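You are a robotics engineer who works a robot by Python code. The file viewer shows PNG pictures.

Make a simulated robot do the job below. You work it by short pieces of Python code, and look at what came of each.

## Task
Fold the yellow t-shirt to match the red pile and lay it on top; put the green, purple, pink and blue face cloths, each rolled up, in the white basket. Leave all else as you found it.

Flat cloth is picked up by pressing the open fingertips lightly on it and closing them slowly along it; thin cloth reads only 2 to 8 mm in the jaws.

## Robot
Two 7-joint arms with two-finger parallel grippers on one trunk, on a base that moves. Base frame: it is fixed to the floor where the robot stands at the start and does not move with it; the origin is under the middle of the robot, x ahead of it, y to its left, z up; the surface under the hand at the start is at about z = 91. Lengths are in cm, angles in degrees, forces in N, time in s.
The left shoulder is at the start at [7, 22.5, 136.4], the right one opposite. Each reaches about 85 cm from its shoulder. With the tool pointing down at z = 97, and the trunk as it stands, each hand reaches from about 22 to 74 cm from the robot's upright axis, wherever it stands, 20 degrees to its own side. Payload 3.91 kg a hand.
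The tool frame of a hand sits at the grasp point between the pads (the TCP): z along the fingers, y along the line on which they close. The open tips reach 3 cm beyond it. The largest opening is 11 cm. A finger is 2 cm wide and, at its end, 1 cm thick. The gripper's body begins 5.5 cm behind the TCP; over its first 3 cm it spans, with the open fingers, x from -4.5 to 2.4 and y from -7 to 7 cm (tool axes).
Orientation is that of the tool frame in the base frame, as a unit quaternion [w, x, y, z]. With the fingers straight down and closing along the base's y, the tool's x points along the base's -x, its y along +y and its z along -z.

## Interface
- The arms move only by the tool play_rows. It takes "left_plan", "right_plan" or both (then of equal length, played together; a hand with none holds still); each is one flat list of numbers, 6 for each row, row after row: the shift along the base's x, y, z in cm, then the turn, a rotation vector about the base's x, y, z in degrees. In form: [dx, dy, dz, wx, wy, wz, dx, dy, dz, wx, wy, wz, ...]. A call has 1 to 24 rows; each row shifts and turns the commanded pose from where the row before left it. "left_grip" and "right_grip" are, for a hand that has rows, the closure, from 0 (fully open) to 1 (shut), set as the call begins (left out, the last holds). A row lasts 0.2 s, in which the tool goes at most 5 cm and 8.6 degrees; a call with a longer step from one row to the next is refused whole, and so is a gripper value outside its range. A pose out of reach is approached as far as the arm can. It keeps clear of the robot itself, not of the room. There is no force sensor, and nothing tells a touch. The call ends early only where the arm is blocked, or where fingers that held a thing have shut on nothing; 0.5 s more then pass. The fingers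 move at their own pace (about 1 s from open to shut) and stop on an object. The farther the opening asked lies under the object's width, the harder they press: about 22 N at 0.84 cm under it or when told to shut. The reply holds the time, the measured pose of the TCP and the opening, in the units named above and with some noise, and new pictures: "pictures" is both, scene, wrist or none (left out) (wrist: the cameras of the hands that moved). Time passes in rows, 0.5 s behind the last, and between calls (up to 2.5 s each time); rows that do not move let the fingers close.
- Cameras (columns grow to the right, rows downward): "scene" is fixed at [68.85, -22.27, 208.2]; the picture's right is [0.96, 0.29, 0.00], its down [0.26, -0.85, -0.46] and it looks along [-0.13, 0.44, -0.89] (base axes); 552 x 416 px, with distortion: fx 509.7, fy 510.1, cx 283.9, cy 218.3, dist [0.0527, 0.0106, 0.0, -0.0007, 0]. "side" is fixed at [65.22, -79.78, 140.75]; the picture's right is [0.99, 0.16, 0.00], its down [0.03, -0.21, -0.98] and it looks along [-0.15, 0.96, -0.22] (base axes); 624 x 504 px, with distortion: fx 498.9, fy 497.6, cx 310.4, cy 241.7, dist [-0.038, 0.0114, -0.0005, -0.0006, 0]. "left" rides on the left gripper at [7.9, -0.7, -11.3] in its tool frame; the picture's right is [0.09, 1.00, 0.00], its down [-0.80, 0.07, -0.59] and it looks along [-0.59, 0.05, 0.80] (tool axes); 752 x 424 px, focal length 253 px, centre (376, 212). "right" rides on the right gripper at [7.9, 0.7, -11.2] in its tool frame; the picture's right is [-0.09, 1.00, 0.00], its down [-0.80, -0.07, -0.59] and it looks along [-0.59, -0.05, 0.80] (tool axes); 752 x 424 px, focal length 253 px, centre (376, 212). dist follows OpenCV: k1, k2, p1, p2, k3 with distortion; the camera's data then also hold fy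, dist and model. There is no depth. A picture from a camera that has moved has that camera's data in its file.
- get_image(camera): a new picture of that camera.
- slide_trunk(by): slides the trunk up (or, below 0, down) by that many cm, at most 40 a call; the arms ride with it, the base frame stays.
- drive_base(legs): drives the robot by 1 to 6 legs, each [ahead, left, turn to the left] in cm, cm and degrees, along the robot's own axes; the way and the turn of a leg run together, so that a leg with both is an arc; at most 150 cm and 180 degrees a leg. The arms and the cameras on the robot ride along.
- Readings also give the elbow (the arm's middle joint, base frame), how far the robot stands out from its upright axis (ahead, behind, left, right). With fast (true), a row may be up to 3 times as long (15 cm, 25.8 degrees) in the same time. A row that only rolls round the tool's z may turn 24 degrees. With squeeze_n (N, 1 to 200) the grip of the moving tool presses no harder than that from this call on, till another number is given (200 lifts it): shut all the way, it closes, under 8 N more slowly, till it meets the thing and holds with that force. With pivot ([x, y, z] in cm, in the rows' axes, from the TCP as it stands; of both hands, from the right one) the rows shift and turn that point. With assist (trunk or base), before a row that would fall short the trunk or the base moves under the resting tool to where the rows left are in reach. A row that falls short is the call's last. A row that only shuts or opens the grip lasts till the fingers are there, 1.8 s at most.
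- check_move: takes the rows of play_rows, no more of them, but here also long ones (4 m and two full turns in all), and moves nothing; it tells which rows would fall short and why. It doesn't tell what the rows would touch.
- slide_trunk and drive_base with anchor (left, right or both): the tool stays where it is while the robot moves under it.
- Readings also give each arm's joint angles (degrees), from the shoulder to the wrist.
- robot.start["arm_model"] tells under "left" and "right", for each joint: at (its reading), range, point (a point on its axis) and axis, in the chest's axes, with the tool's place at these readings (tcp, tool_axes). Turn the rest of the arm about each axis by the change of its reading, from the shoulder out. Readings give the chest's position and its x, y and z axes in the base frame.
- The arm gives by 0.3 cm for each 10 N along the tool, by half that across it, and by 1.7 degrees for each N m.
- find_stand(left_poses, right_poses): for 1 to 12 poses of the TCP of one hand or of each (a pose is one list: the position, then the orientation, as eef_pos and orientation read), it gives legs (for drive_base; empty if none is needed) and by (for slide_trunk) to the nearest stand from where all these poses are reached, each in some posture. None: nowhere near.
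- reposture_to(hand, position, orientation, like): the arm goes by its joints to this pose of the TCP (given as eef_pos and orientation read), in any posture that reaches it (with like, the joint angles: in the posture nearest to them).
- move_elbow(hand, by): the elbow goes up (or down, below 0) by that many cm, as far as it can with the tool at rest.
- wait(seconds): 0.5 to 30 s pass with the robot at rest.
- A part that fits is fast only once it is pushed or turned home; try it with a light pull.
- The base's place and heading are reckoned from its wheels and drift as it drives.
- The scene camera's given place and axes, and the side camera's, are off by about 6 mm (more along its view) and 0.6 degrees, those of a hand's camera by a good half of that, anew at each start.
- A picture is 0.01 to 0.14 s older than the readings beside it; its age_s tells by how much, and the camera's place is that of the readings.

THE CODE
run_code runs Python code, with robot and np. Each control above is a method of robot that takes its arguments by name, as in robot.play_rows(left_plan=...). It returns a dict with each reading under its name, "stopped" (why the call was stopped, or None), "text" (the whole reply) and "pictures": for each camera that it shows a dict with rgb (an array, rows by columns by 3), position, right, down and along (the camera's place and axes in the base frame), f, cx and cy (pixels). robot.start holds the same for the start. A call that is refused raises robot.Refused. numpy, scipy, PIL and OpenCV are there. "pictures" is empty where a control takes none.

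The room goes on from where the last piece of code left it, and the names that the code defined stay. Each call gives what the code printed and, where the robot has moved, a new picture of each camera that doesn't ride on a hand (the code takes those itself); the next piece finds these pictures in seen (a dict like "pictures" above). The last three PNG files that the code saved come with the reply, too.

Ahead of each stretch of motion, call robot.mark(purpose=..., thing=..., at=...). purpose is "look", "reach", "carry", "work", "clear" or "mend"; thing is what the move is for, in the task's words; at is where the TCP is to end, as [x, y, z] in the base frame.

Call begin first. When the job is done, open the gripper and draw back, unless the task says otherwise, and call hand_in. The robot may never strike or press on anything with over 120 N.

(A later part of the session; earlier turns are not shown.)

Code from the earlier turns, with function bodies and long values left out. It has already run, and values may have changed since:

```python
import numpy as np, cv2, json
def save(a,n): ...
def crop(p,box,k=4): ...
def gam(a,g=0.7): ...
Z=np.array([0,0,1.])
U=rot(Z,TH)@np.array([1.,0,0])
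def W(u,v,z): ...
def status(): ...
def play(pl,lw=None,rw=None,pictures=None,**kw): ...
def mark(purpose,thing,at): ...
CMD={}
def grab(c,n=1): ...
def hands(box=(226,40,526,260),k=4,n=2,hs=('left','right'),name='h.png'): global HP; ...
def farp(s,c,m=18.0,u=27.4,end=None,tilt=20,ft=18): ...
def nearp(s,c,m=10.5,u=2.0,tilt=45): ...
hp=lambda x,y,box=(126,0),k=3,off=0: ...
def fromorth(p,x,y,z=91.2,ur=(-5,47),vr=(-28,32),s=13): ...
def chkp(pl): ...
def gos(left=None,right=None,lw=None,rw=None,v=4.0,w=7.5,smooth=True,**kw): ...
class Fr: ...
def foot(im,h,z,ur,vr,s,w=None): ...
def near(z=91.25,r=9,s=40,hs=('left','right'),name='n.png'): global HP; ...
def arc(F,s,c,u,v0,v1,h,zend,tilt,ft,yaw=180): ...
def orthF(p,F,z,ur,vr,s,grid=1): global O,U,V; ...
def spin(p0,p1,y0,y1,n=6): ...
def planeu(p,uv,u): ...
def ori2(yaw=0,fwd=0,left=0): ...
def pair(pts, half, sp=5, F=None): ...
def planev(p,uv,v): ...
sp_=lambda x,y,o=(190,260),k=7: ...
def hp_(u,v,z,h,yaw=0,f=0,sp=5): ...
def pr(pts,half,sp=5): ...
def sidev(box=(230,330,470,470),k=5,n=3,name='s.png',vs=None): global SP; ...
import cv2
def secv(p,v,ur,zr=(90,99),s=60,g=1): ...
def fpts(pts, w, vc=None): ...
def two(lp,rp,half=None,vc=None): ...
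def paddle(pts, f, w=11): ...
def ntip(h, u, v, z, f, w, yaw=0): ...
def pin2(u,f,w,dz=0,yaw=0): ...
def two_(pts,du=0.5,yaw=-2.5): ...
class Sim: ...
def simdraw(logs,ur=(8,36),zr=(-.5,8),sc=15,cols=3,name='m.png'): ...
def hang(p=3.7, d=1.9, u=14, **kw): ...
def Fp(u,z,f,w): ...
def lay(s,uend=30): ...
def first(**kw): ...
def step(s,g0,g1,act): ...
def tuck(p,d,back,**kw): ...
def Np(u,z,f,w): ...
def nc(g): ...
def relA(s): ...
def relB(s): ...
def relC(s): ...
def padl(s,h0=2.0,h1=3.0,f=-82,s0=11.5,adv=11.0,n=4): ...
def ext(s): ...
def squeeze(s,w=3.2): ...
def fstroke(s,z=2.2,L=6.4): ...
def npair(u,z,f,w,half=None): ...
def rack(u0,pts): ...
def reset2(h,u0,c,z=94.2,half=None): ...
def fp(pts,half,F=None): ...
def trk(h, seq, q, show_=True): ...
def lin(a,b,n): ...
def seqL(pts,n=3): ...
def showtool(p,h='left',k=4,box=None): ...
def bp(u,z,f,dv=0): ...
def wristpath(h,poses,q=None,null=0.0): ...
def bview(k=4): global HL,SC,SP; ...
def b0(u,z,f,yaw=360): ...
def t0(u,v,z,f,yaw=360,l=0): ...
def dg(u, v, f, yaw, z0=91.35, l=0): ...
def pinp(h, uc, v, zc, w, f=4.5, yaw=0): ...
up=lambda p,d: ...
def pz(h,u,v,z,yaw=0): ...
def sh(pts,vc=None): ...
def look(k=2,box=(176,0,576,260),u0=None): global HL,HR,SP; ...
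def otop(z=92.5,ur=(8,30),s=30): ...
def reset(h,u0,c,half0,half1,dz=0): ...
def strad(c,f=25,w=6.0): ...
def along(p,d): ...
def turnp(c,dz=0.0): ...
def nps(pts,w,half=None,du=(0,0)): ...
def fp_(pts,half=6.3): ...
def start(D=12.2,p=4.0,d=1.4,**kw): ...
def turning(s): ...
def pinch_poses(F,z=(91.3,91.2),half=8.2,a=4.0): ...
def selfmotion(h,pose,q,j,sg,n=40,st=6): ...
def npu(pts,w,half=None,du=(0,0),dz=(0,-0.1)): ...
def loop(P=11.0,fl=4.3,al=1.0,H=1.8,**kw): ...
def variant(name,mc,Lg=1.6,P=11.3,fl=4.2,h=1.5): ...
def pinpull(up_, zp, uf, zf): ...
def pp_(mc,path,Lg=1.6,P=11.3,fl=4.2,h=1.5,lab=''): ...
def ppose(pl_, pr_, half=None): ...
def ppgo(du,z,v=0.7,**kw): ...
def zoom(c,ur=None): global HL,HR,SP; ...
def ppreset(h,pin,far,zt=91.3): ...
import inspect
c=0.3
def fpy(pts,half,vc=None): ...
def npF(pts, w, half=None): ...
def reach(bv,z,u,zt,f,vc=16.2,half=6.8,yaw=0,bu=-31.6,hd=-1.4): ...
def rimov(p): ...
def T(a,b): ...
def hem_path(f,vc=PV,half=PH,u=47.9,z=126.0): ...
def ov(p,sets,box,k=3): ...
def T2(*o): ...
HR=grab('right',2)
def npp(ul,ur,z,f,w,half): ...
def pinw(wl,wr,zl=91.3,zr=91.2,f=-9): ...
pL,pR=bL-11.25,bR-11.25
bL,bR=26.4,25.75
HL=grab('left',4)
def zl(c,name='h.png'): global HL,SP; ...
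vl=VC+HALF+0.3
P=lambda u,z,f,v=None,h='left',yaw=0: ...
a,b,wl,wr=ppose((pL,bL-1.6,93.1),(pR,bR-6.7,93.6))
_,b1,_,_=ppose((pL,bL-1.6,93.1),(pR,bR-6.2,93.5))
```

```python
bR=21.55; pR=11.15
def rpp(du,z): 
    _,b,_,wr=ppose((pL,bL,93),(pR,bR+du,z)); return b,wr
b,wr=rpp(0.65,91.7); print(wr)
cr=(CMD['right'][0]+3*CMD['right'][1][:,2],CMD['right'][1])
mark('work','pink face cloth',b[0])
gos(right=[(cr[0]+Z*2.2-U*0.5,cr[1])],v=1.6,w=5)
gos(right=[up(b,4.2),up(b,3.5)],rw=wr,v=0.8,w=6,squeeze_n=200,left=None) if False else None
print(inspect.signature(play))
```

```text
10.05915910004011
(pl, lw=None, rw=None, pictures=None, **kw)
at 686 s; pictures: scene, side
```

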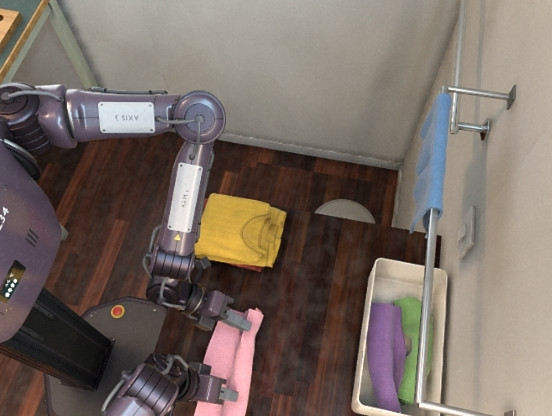

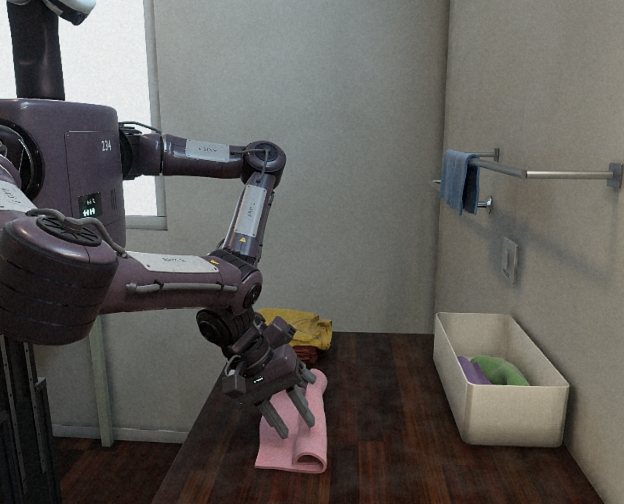

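```python
gos(right=[up(b,4.2),up(b,3.4),up(b,0.8),b],rw=wr,v=1.0,w=6)
status(); look(u0=(8,30)); otop(92.5,(6,30)); zl(18.3)
```

```text
left tip uvz [17.81 12.31 94.58] w 0.49 err [0.12 0.   0.  ] 0.5 q [85.9, 21.6, -132.7, 111.8, -24.5, -68.3, 63.8] elb [36.2, 30.2, 133.1]
right tip uvz [17.19 -2.38 91.55] w 10.08 err [0.03 0.04 0.11] 0.4 q [72.6, 29.7, -94.9, 87.1, -70.3, -13.5, 54.6] elb [38.9, -37.7, 128.3]
t 688.7 chest [4.04, -4.6, 136.5] base [3.53, -5.08, 4.3]
at 689 s; pictures: scene, side, a.png, b.png, h.png
```

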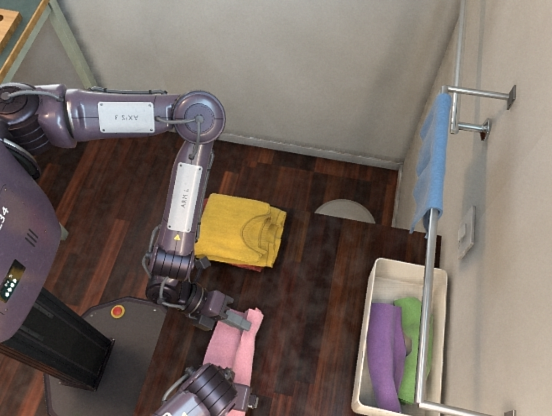

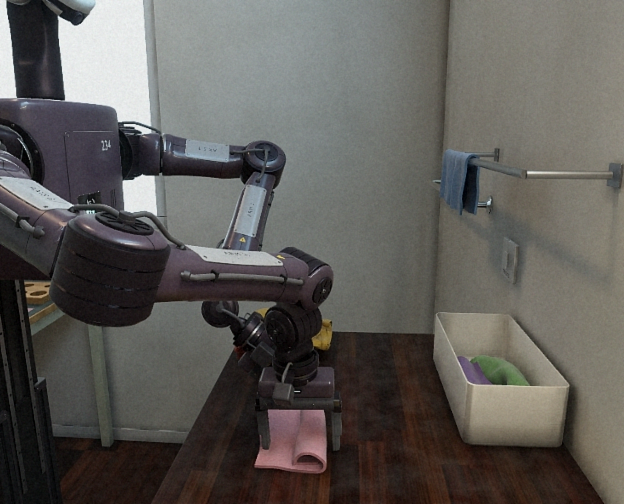

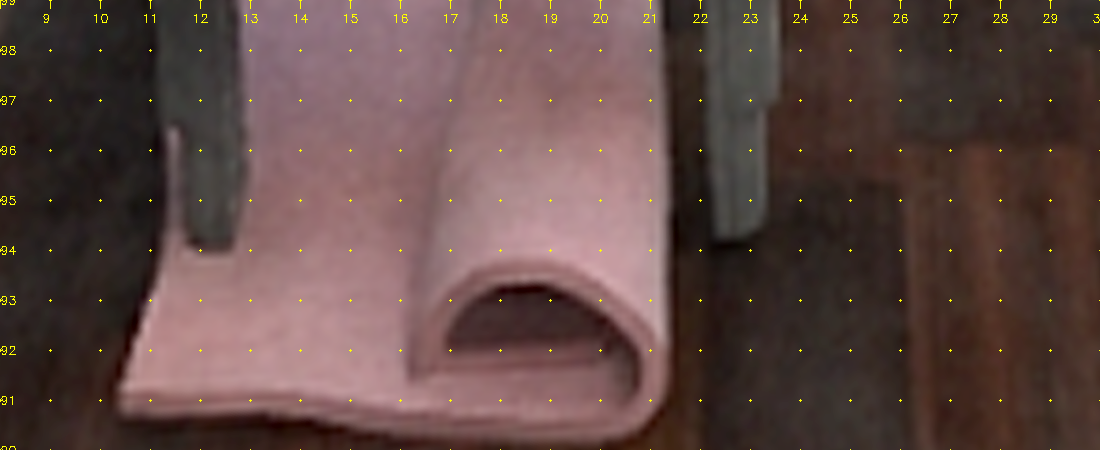

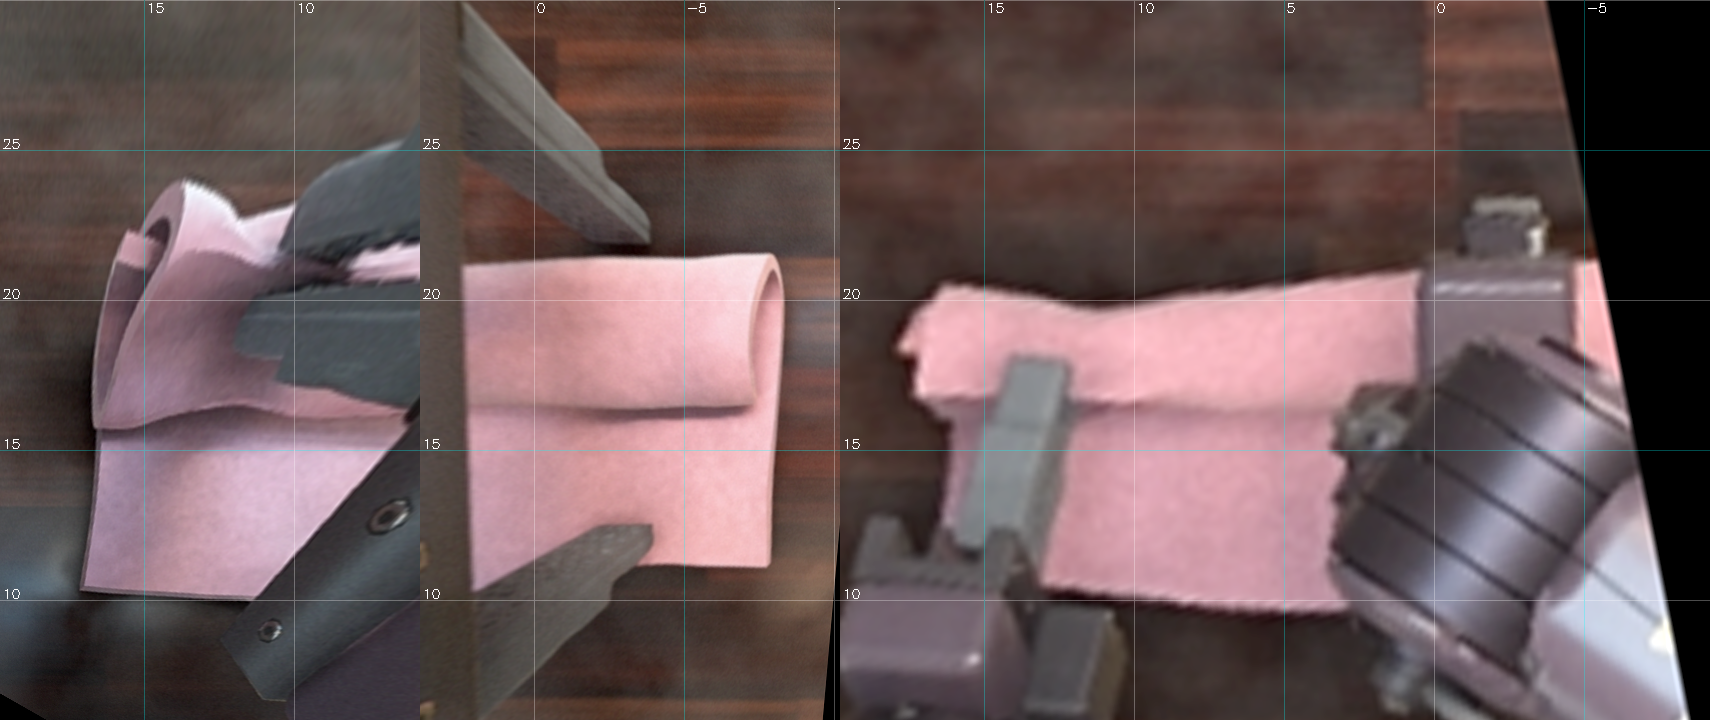

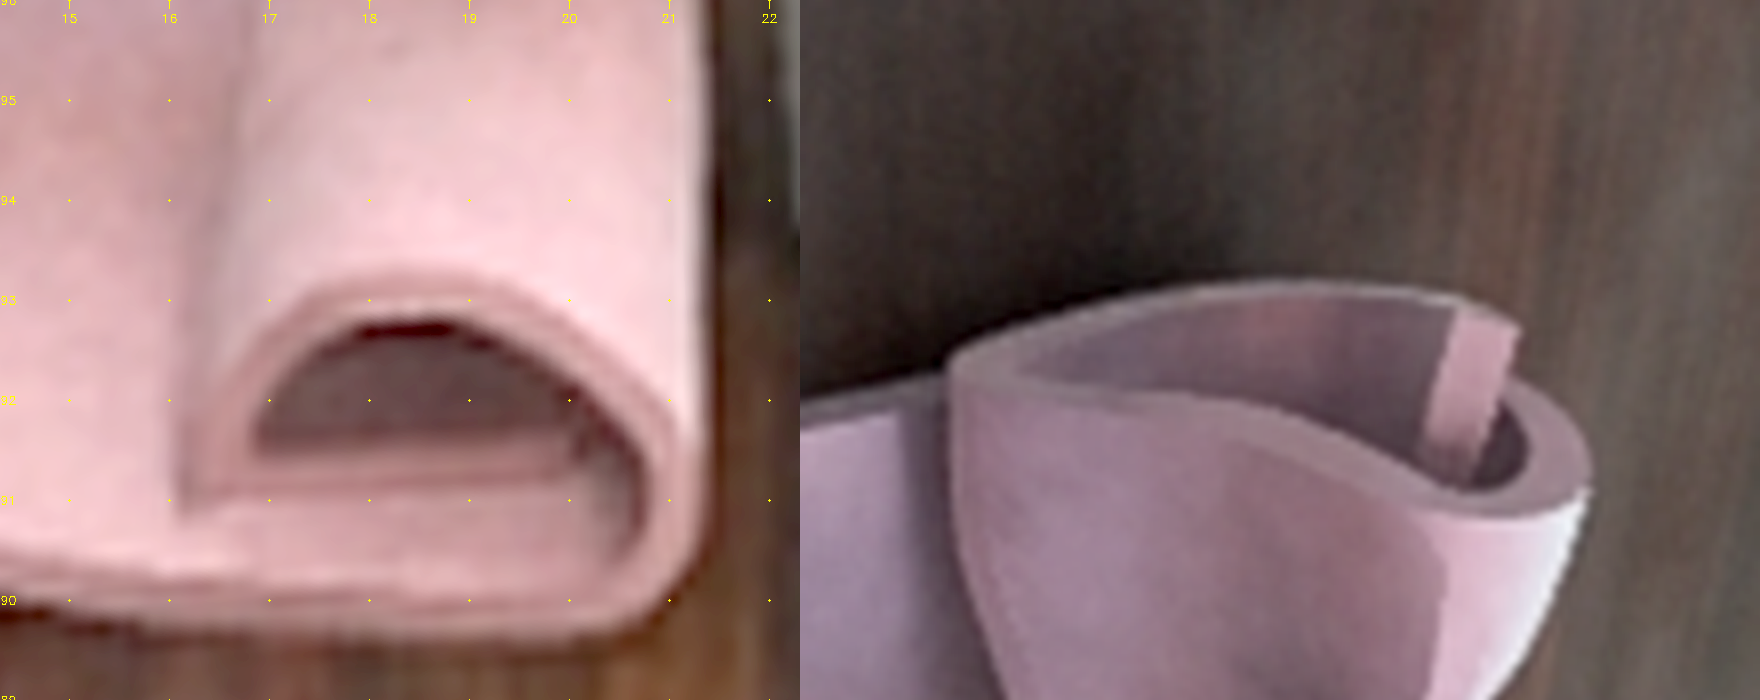

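```python
bR=21.4
b,wr=rpp(-1.5,92.2); gos([P(16.9,94.6,-56)],[b],rw=wr,v=0.5,w=5)
b,wr=rpp(-3.2,93.1); gos([P(15.4,94.4,-62)],[b],rw=wr,v=0.5,w=5)
status(); look(u0=(8,30)); otop(92.5,(6,30)); zl(16.8)
```

```text
left tip uvz [15.55 12.32 94.41] w 0.47 err [0.15 0.03 0.02] 0.2 q [86.7, 10.9, -144.8, 112.0, -14.5, -82.7, 68.5] elb [37.9, 25.1, 133.2]
right tip uvz [15.19 -2.38 92.35] w 6.21 err [0.05 0.03 0.11] 0.4 q [70.9, 36.8, -96.7, 103.5, -63.5, -29.7, 59.1] elb [37.1, -41.1, 128.0]
t 691.4 chest [4.04, -4.62, 136.49] base [3.53, -5.08, 4.2]
at 691 s; pictures: scene, side, a.png, b.png, h.png
```

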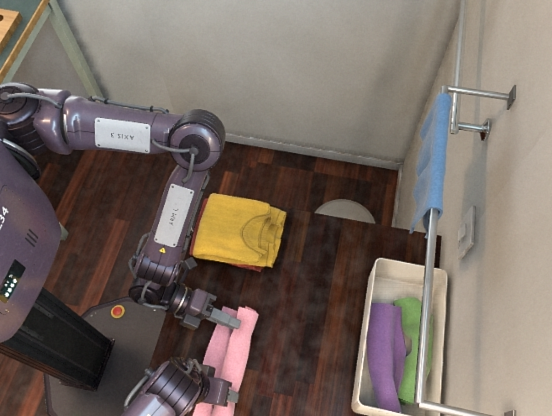

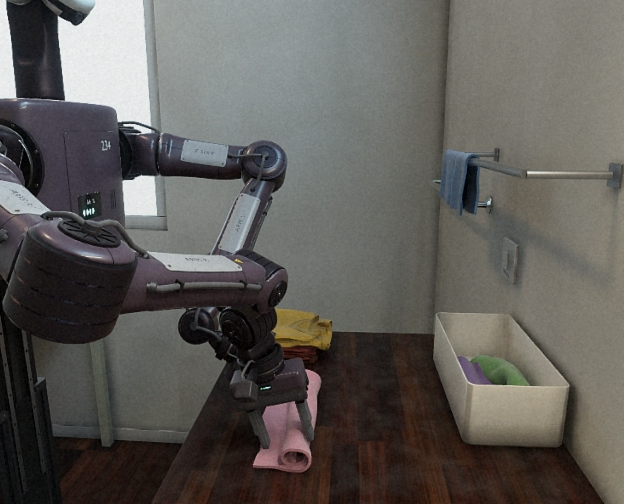

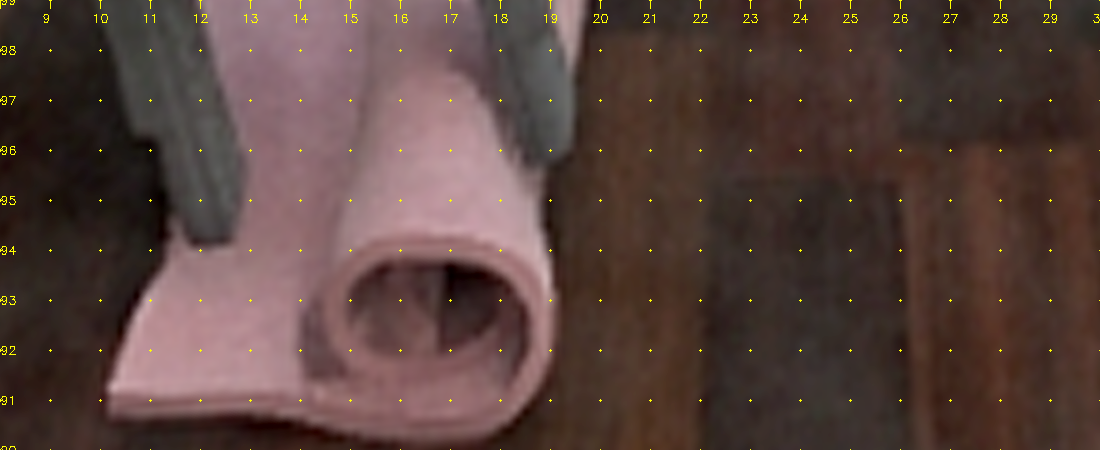

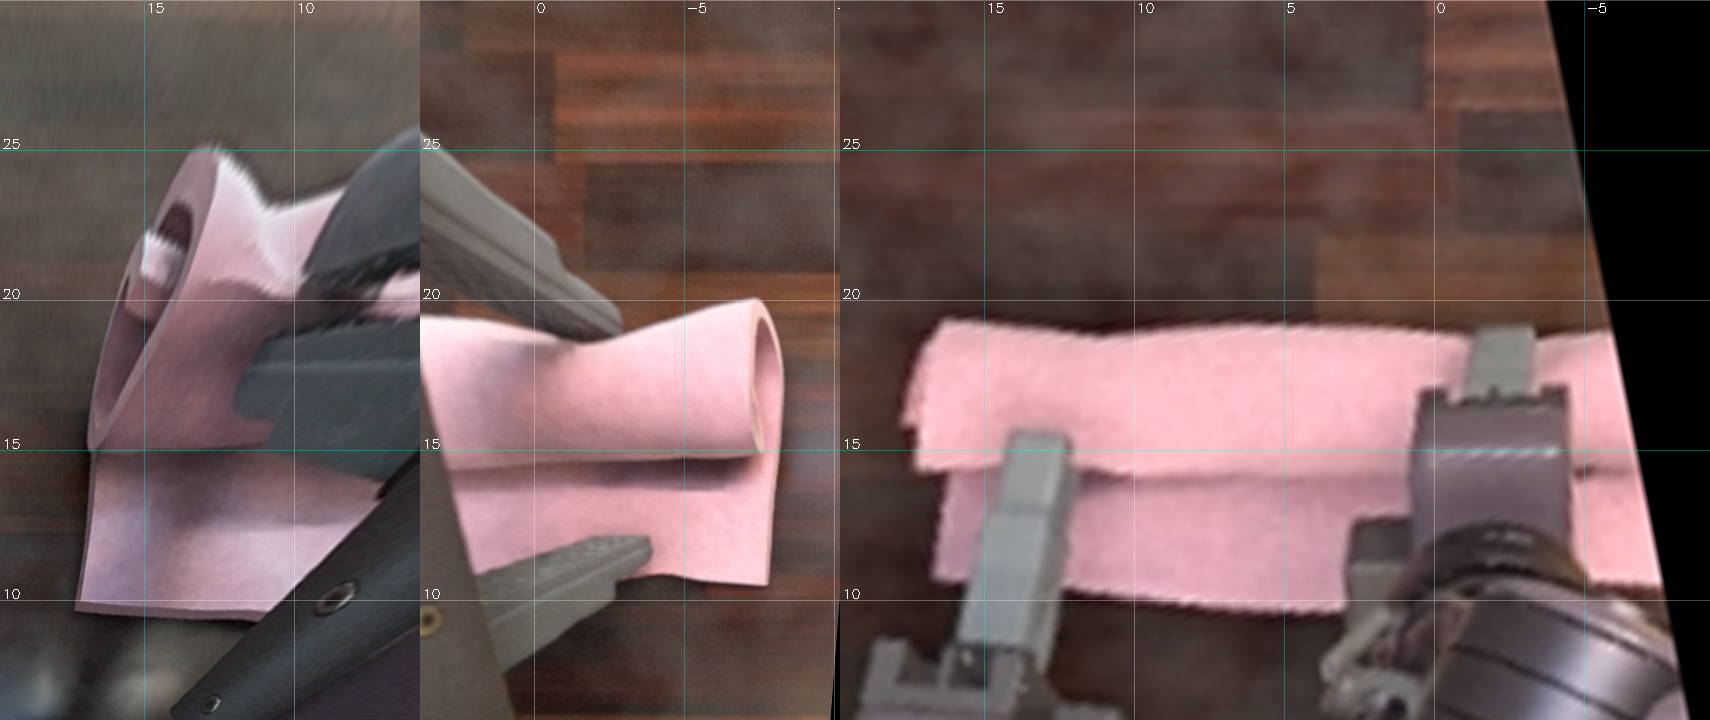

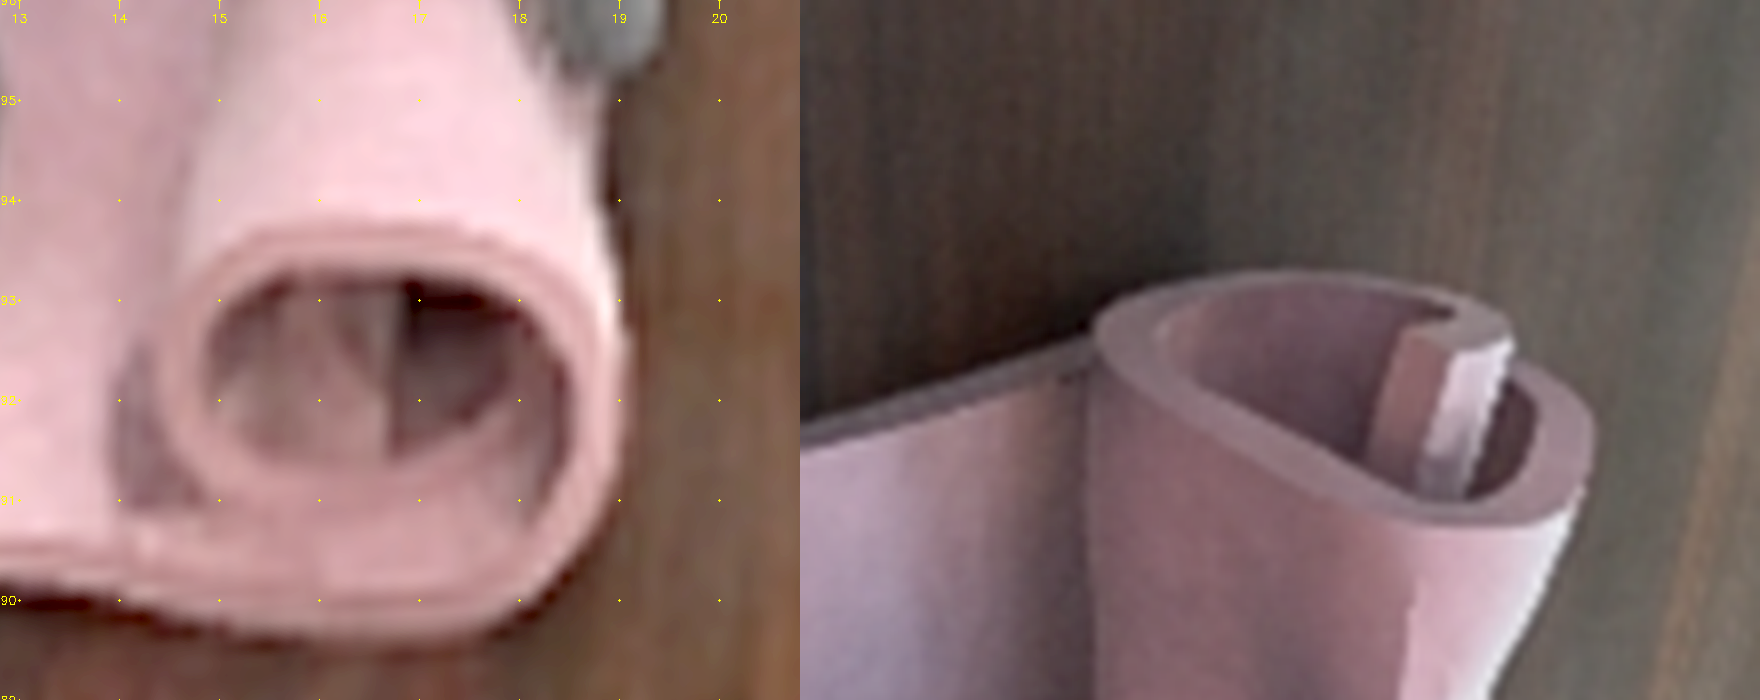

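```python
mark('work','pink face cloth',W(17.5,vl,92.9))
gos(left=[P(15.3,95.4,-58),P(15.6,96.9,-42)],lw=3.5,v=0.9,w=6,squeeze_n=200)
status(); look(u0=(8,30)); otop(92.5,(6,30)); zl(16.8)
```

```text
left tip uvz [15.73 12.3  96.89] w 3.47 err [ 0.14  0.02 -0.  ] 0.3 q [72.6, 34.6, -106.8, 117.0, -46.4, -63.4, 59.8] elb [32.0, 35.6, 128.3]
right tip uvz [15.19 -2.37 92.35] w 6.21 err [0.05 0.04 0.11] 0.4 q [70.9, 36.9, -96.7, 103.5, -63.5, -29.7, 59.0] elb [37.1, -41.1, 128.0]
t 693.0 chest [4.03, -4.59, 136.49] base [3.53, -5.08, 4.3]
at 693 s; pictures: scene, side, a.png, b.png, h.png
```

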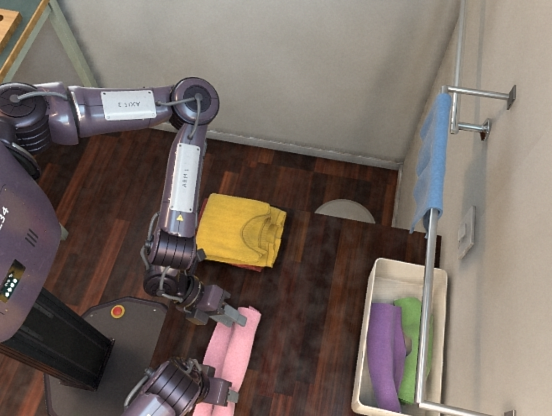

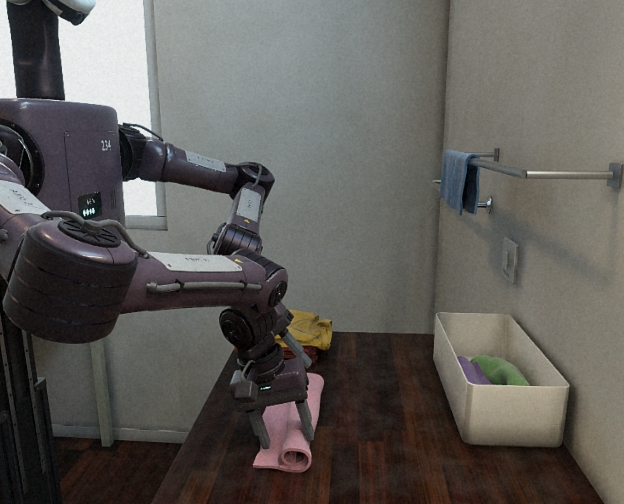

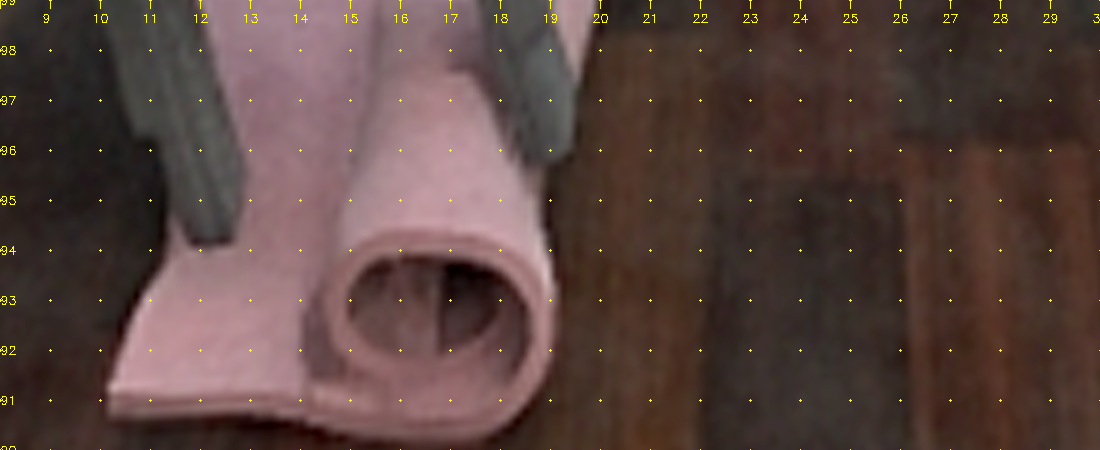

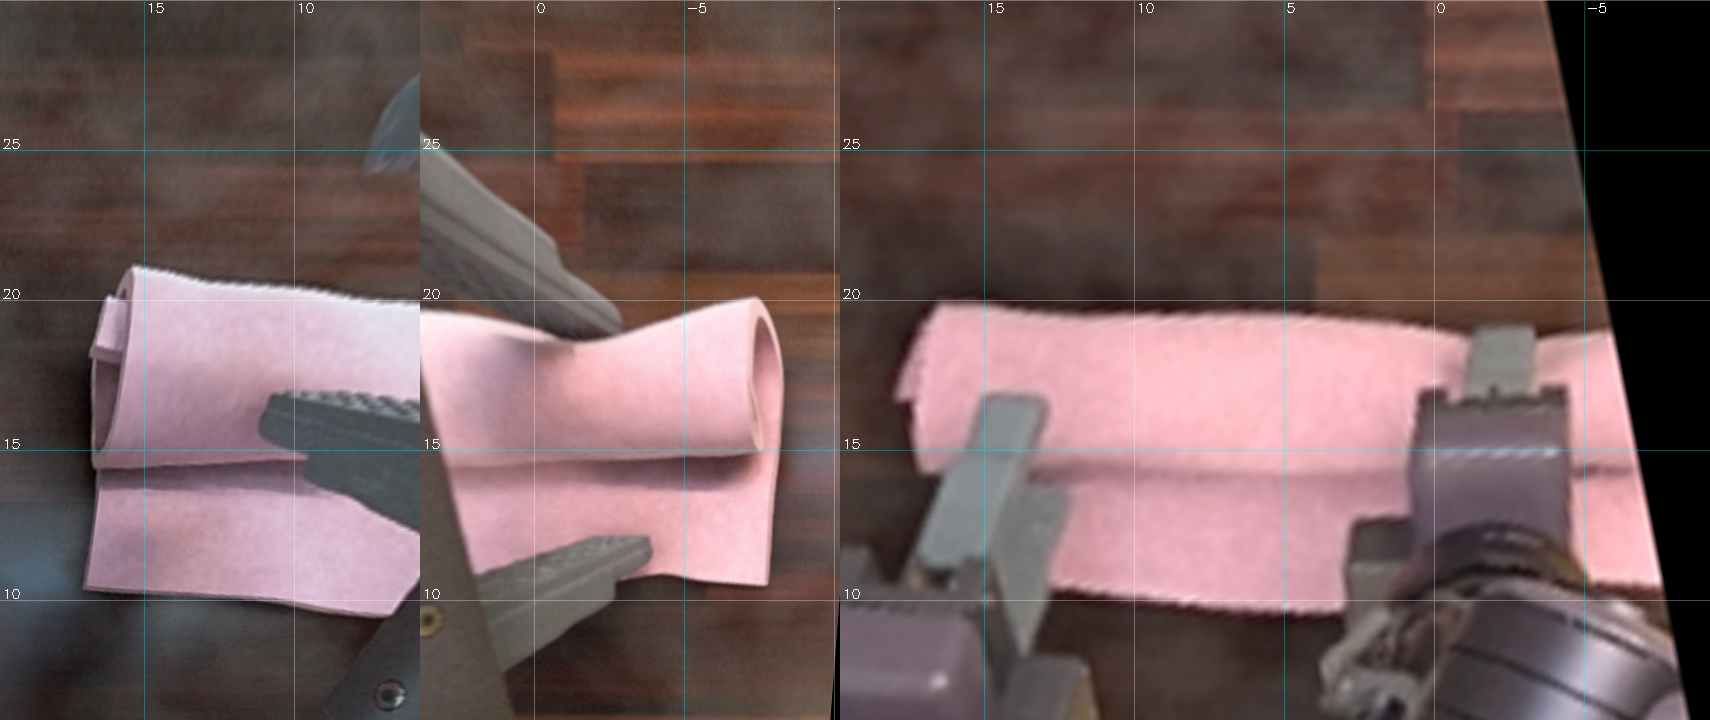

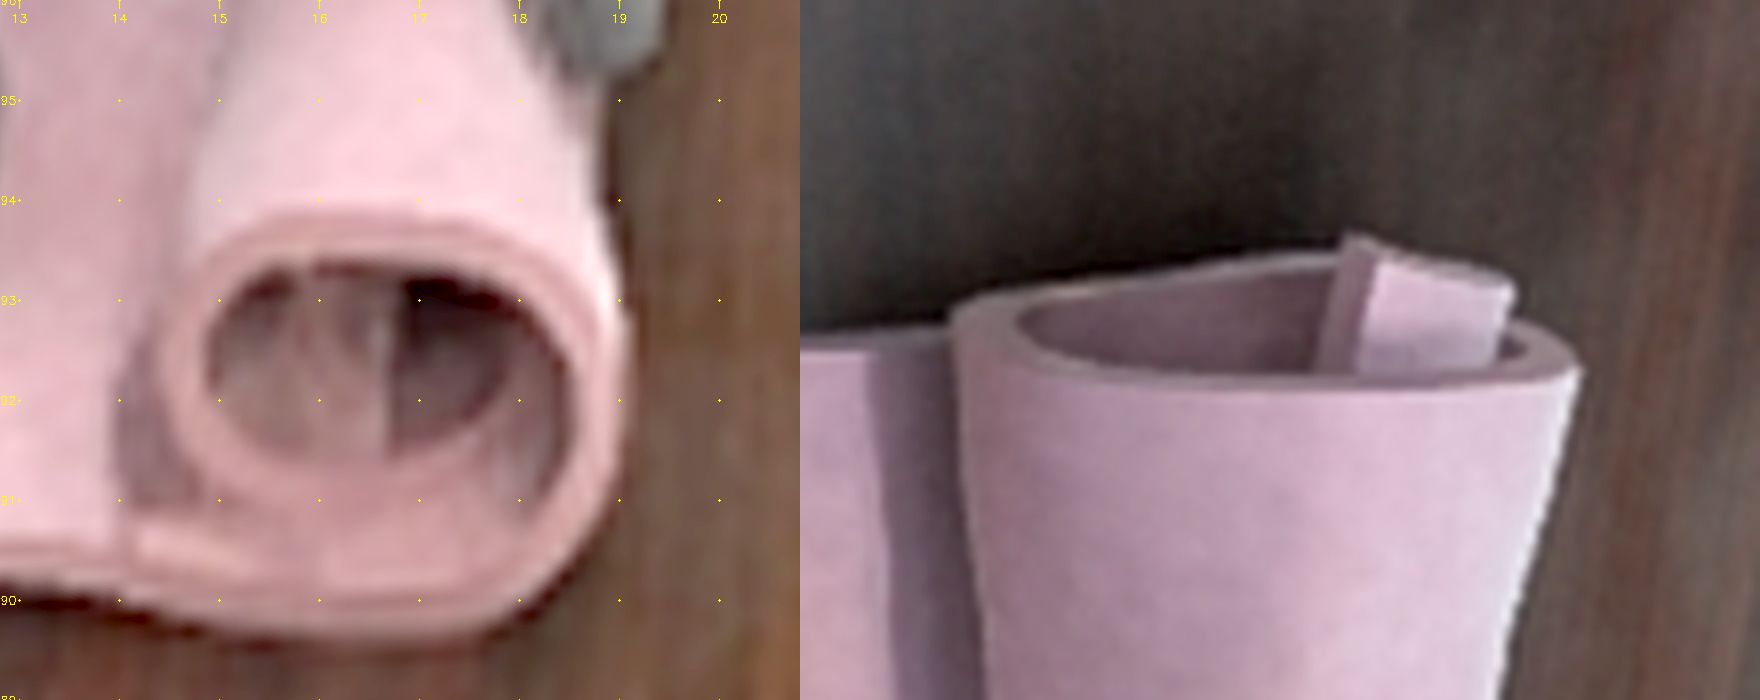

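```python
vl=11.2
s0=strad(17.05,24,6.3)
gos(left=[P(16.2,97.4,-20),P(17.3,97.3,2),P(17.9,96.6,17),P(*along(s0,2.0)),P(*s0)],lw=6.3,v=1.5,w=7.5)
status(); look(u0=(8,30)); otop(92.5,(6,30))
gos(left=[P(16.2,92.1,23)],lw=1.9,v=0.25,w=5)
status(); look(u0=(8,30));  zl(16.3)
```

```text
left tip uvz [17.23 11.05 92.93] w 6.26 err [ 0.25 -0.12  0.04] 0.3 q [84.9, -0.1, -122.3, 49.0, -72.9, 38.6, 50.5] elb [38.6, 18.9, 132.8]
right tip uvz [15.2  -2.38 92.36] w 6.21 err [0.06 0.02 0.11] 0.3 q [71.8, 36.8, -97.8, 103.8, -62.9, -29.4, 59.6] elb [37.3, -41.0, 128.4]
t 695.9 chest [4.13, -4.65, 136.47] base [3.53, -5.08, 4.3]
left tip uvz [16.28 11.24 92.1 ] w 1.91 err [ 0.09  0.04 -0.  ] 0.3 q [84.3, 2.7, -120.2, 53.8, -71.7, 34.2, 53.0] elb [38.5, 20.3, 132.5]
right tip uvz [15.19 -2.38 92.37] w 6.21 err [0.05 0.02 0.12] 0.3 q [71.8, 36.8, -97.8, 103.8, -63.0, -29.4, 59.6] elb [37.3, -41.0, 128.4]
t 698.2 chest [4.12, -4.65, 136.47] base [3.53, -5.08, 4.3]
at 698 s; pictures: scene, side, b.png, a.png, h.png
```

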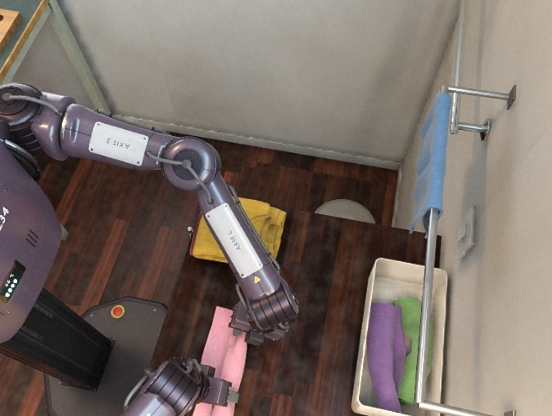

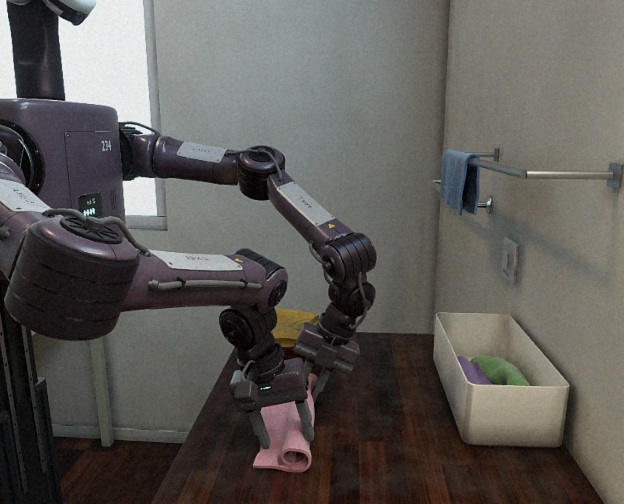

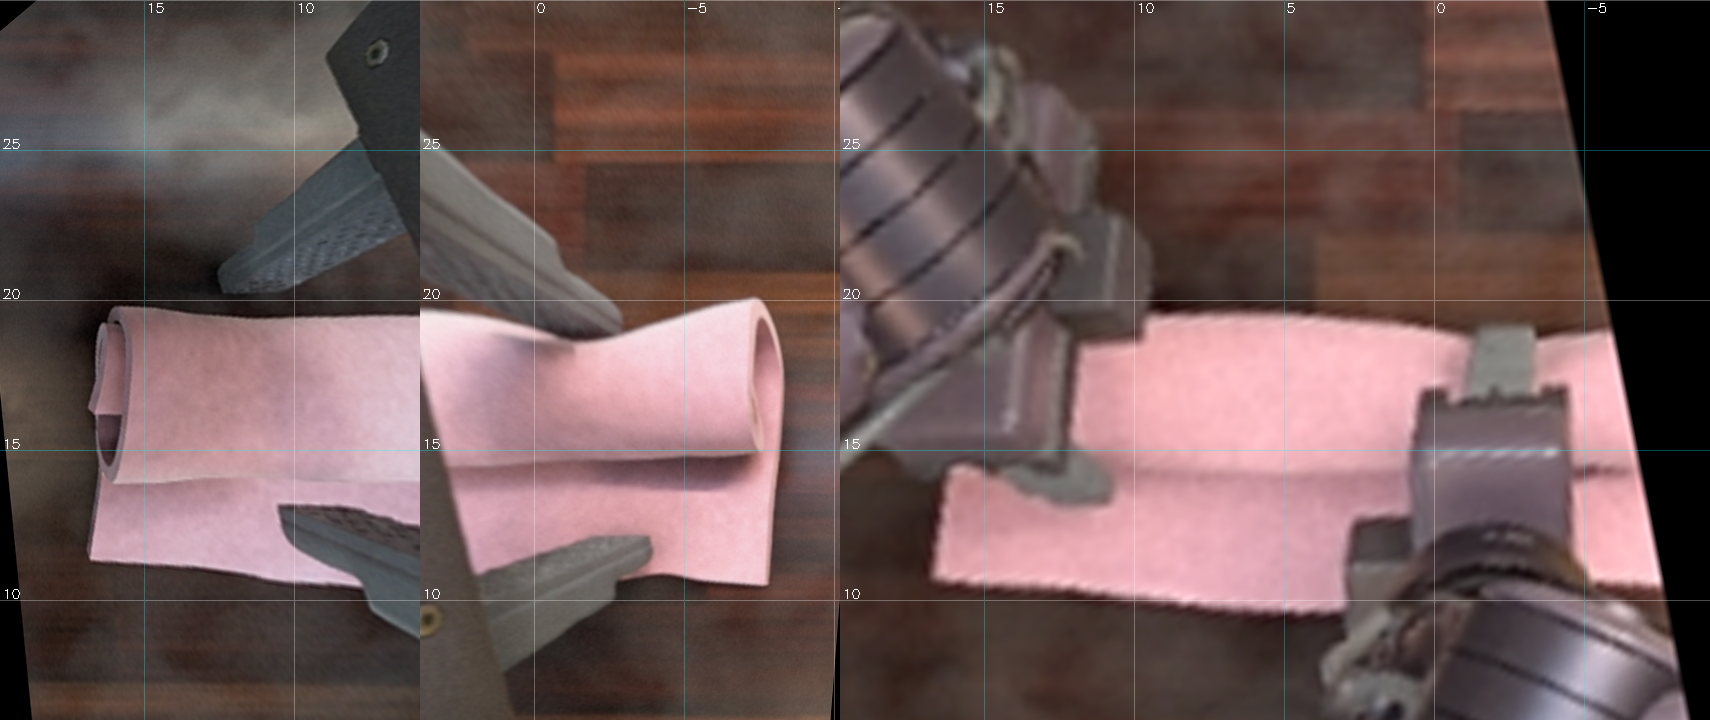

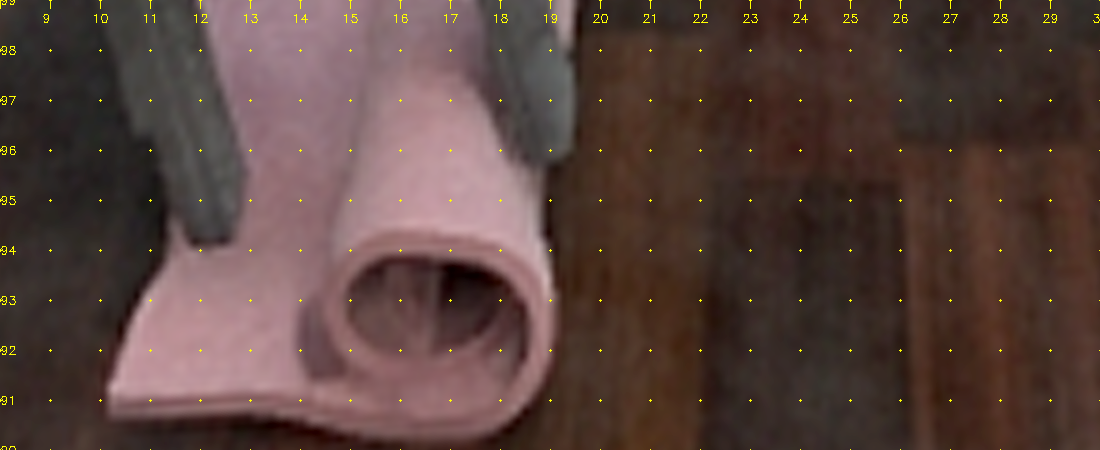

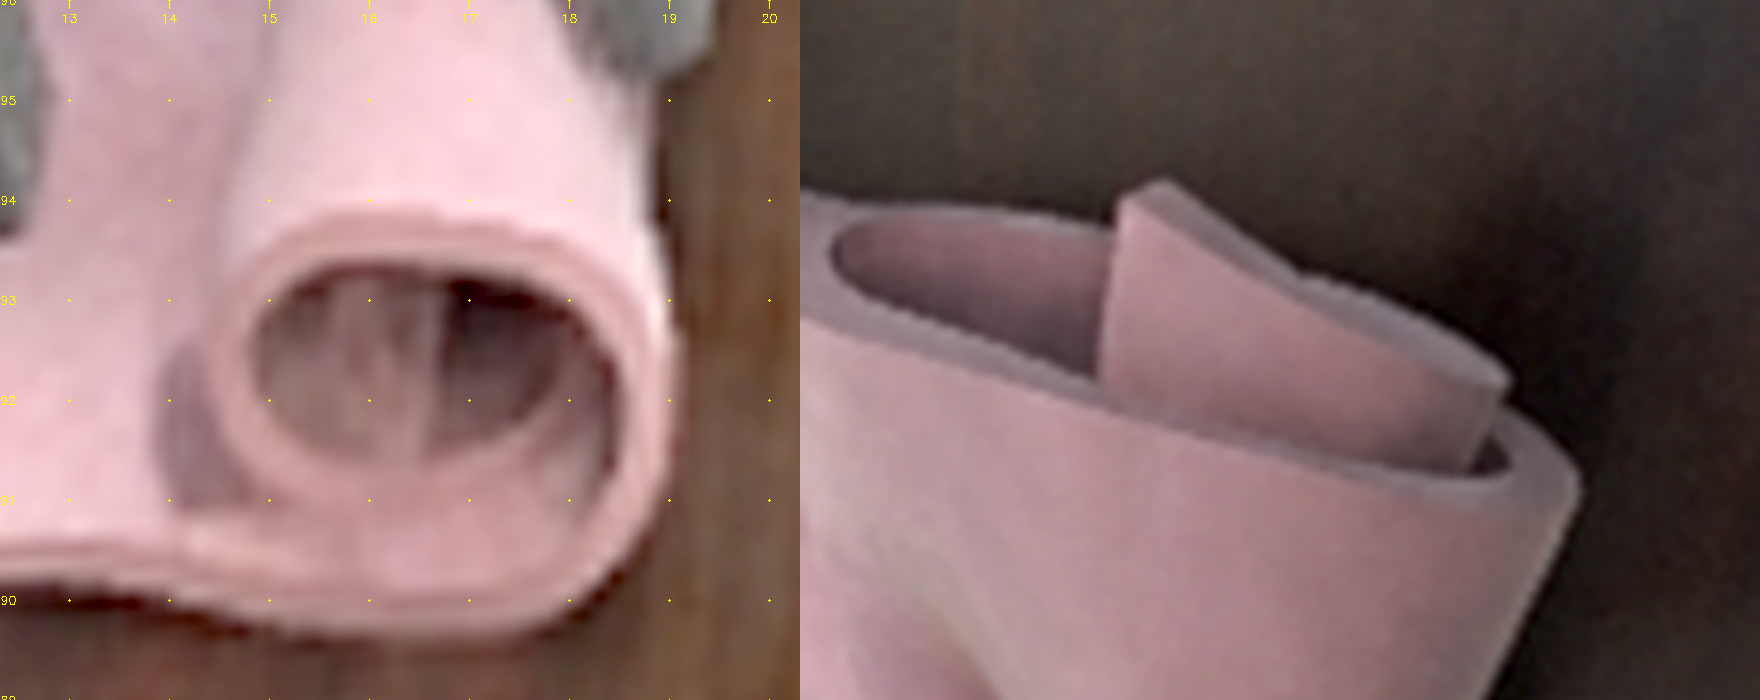

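```python
import inspect
print(status())
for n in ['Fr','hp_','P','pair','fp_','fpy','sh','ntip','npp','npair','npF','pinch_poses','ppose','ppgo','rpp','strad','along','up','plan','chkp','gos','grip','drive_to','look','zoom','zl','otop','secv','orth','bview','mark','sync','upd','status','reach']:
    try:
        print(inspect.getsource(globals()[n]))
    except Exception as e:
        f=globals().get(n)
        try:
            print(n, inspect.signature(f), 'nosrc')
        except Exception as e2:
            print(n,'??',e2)
```

```text
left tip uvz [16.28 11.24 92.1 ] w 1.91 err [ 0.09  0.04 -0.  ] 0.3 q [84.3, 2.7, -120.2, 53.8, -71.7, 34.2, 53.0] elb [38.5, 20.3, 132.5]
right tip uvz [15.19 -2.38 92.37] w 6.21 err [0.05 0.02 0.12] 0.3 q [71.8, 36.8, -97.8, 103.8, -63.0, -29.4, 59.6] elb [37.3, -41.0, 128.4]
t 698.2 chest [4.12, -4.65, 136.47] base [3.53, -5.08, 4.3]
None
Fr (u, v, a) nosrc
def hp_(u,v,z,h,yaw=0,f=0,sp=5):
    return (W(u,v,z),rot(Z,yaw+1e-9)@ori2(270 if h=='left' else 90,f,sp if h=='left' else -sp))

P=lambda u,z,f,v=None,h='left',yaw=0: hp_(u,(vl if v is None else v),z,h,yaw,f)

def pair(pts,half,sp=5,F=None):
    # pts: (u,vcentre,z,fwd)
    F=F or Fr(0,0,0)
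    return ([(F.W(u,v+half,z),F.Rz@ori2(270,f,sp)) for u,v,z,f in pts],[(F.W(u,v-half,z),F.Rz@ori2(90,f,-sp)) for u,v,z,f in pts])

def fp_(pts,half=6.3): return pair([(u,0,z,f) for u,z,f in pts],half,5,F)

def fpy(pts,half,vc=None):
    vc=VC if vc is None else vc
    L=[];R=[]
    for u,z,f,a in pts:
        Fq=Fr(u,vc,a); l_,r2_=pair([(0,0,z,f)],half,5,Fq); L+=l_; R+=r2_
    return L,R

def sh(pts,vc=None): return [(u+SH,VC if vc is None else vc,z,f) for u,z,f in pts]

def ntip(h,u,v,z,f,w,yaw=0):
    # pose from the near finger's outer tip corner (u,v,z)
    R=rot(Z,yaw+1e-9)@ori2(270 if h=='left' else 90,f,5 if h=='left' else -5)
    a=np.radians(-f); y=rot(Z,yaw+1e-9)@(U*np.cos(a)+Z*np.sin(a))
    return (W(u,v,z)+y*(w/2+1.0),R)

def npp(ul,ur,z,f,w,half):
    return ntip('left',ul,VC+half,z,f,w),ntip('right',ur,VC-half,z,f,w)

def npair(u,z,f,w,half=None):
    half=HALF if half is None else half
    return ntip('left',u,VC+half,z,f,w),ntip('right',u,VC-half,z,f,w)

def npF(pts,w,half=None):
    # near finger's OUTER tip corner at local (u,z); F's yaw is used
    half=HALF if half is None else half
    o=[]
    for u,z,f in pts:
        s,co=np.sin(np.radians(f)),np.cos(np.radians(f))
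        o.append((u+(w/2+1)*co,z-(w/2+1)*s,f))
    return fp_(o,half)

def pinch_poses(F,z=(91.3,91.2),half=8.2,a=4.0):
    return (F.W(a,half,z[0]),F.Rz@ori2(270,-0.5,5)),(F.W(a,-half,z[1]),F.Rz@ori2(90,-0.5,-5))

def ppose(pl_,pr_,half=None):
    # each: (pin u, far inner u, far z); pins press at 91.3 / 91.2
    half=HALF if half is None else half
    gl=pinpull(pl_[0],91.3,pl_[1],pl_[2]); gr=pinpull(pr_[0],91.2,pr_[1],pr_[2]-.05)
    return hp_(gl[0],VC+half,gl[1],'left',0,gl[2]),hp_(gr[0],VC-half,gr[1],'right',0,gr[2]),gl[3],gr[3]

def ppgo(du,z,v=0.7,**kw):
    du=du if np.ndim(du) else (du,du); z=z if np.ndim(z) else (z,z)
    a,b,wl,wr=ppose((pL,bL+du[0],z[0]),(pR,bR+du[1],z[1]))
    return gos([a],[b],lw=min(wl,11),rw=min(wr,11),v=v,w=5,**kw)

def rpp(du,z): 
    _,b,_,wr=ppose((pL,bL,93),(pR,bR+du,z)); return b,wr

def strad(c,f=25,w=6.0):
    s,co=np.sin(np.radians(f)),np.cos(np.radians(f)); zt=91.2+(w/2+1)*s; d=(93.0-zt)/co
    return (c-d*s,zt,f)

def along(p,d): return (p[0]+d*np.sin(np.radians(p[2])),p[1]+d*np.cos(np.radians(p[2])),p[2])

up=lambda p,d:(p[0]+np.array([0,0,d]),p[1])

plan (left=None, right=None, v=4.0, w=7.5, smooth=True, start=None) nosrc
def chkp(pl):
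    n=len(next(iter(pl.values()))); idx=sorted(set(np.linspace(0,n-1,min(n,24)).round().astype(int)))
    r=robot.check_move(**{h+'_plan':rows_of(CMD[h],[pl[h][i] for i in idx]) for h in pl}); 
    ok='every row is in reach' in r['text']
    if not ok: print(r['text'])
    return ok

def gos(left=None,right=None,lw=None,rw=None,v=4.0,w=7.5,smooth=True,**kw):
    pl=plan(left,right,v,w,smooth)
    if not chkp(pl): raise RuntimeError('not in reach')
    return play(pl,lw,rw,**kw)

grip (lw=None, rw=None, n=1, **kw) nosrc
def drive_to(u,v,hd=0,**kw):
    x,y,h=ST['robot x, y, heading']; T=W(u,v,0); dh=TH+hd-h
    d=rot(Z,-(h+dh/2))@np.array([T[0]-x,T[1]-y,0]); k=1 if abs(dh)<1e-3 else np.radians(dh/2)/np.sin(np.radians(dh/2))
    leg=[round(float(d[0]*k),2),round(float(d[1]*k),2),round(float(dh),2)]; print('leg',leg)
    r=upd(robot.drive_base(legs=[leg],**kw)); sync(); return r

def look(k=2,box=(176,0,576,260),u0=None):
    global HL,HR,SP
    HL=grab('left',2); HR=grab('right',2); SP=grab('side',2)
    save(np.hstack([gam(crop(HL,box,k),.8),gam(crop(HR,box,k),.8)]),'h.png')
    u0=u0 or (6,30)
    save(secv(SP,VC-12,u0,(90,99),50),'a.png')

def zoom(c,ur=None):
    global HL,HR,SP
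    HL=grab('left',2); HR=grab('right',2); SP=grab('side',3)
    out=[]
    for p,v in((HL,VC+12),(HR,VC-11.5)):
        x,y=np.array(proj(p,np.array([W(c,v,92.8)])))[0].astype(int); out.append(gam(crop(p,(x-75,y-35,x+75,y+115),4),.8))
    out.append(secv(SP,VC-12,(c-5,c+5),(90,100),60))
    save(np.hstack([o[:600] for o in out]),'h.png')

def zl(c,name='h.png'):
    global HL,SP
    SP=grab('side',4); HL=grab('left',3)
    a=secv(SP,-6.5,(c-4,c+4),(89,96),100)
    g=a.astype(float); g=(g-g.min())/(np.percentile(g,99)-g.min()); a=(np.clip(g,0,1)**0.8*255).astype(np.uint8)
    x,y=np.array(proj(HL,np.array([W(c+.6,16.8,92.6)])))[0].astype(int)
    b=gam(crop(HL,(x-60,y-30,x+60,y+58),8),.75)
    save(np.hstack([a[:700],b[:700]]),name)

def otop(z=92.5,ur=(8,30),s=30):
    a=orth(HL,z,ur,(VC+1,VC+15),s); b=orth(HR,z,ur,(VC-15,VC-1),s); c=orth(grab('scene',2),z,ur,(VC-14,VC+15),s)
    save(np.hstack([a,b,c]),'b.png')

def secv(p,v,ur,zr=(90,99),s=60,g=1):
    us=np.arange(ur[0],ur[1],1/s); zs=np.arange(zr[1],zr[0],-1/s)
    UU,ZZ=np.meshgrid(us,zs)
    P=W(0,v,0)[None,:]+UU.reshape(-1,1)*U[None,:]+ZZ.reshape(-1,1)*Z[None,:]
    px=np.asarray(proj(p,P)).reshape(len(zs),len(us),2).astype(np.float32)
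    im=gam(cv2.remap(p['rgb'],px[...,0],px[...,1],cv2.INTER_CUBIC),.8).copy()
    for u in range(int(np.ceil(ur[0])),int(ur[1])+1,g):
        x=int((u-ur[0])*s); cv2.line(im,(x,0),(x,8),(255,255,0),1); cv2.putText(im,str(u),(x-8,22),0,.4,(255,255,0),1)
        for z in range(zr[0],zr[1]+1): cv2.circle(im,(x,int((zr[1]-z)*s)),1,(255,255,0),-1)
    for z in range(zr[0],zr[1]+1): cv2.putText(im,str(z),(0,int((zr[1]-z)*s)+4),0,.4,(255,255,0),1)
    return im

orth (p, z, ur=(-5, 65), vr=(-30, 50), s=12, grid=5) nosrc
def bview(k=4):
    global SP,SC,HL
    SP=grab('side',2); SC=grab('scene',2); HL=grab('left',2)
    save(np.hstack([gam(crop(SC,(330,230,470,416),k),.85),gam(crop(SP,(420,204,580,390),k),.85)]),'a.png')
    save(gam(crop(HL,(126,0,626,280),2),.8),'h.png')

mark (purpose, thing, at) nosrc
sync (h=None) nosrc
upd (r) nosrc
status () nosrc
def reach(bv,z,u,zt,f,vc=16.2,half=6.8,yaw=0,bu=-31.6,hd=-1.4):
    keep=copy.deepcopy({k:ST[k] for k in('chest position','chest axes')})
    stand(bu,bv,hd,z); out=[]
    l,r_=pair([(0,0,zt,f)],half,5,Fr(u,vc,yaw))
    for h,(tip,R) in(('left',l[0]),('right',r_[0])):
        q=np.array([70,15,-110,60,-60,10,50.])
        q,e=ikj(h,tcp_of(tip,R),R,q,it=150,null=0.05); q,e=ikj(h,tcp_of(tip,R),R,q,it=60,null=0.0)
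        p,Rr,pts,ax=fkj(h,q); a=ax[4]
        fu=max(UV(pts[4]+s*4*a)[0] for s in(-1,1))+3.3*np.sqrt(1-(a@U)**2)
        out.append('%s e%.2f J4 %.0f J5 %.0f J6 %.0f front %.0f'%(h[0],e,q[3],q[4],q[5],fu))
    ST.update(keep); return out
at 698 s; pictures: none, as the robot has not moved
```

```python
zoom(16.5); 
save(np.hstack([gam(grab('scene',2)['rgb'],.85), cv2.resize(gam(grab('side',2)['rgb'],.85),(515,416))]),'a.png')
save(np.hstack([gam(crop(HL,(176,0,576,260),2),.8),gam(crop(HR,(176,0,576,260),2),.8)]),'b.png')
print(c, vl, pL,pR,bL,bR)
```

```text
0.3 11.2 15.45 11.15 26.4 21.4
at 698 s; pictures: h.png, a.png, b.png
```

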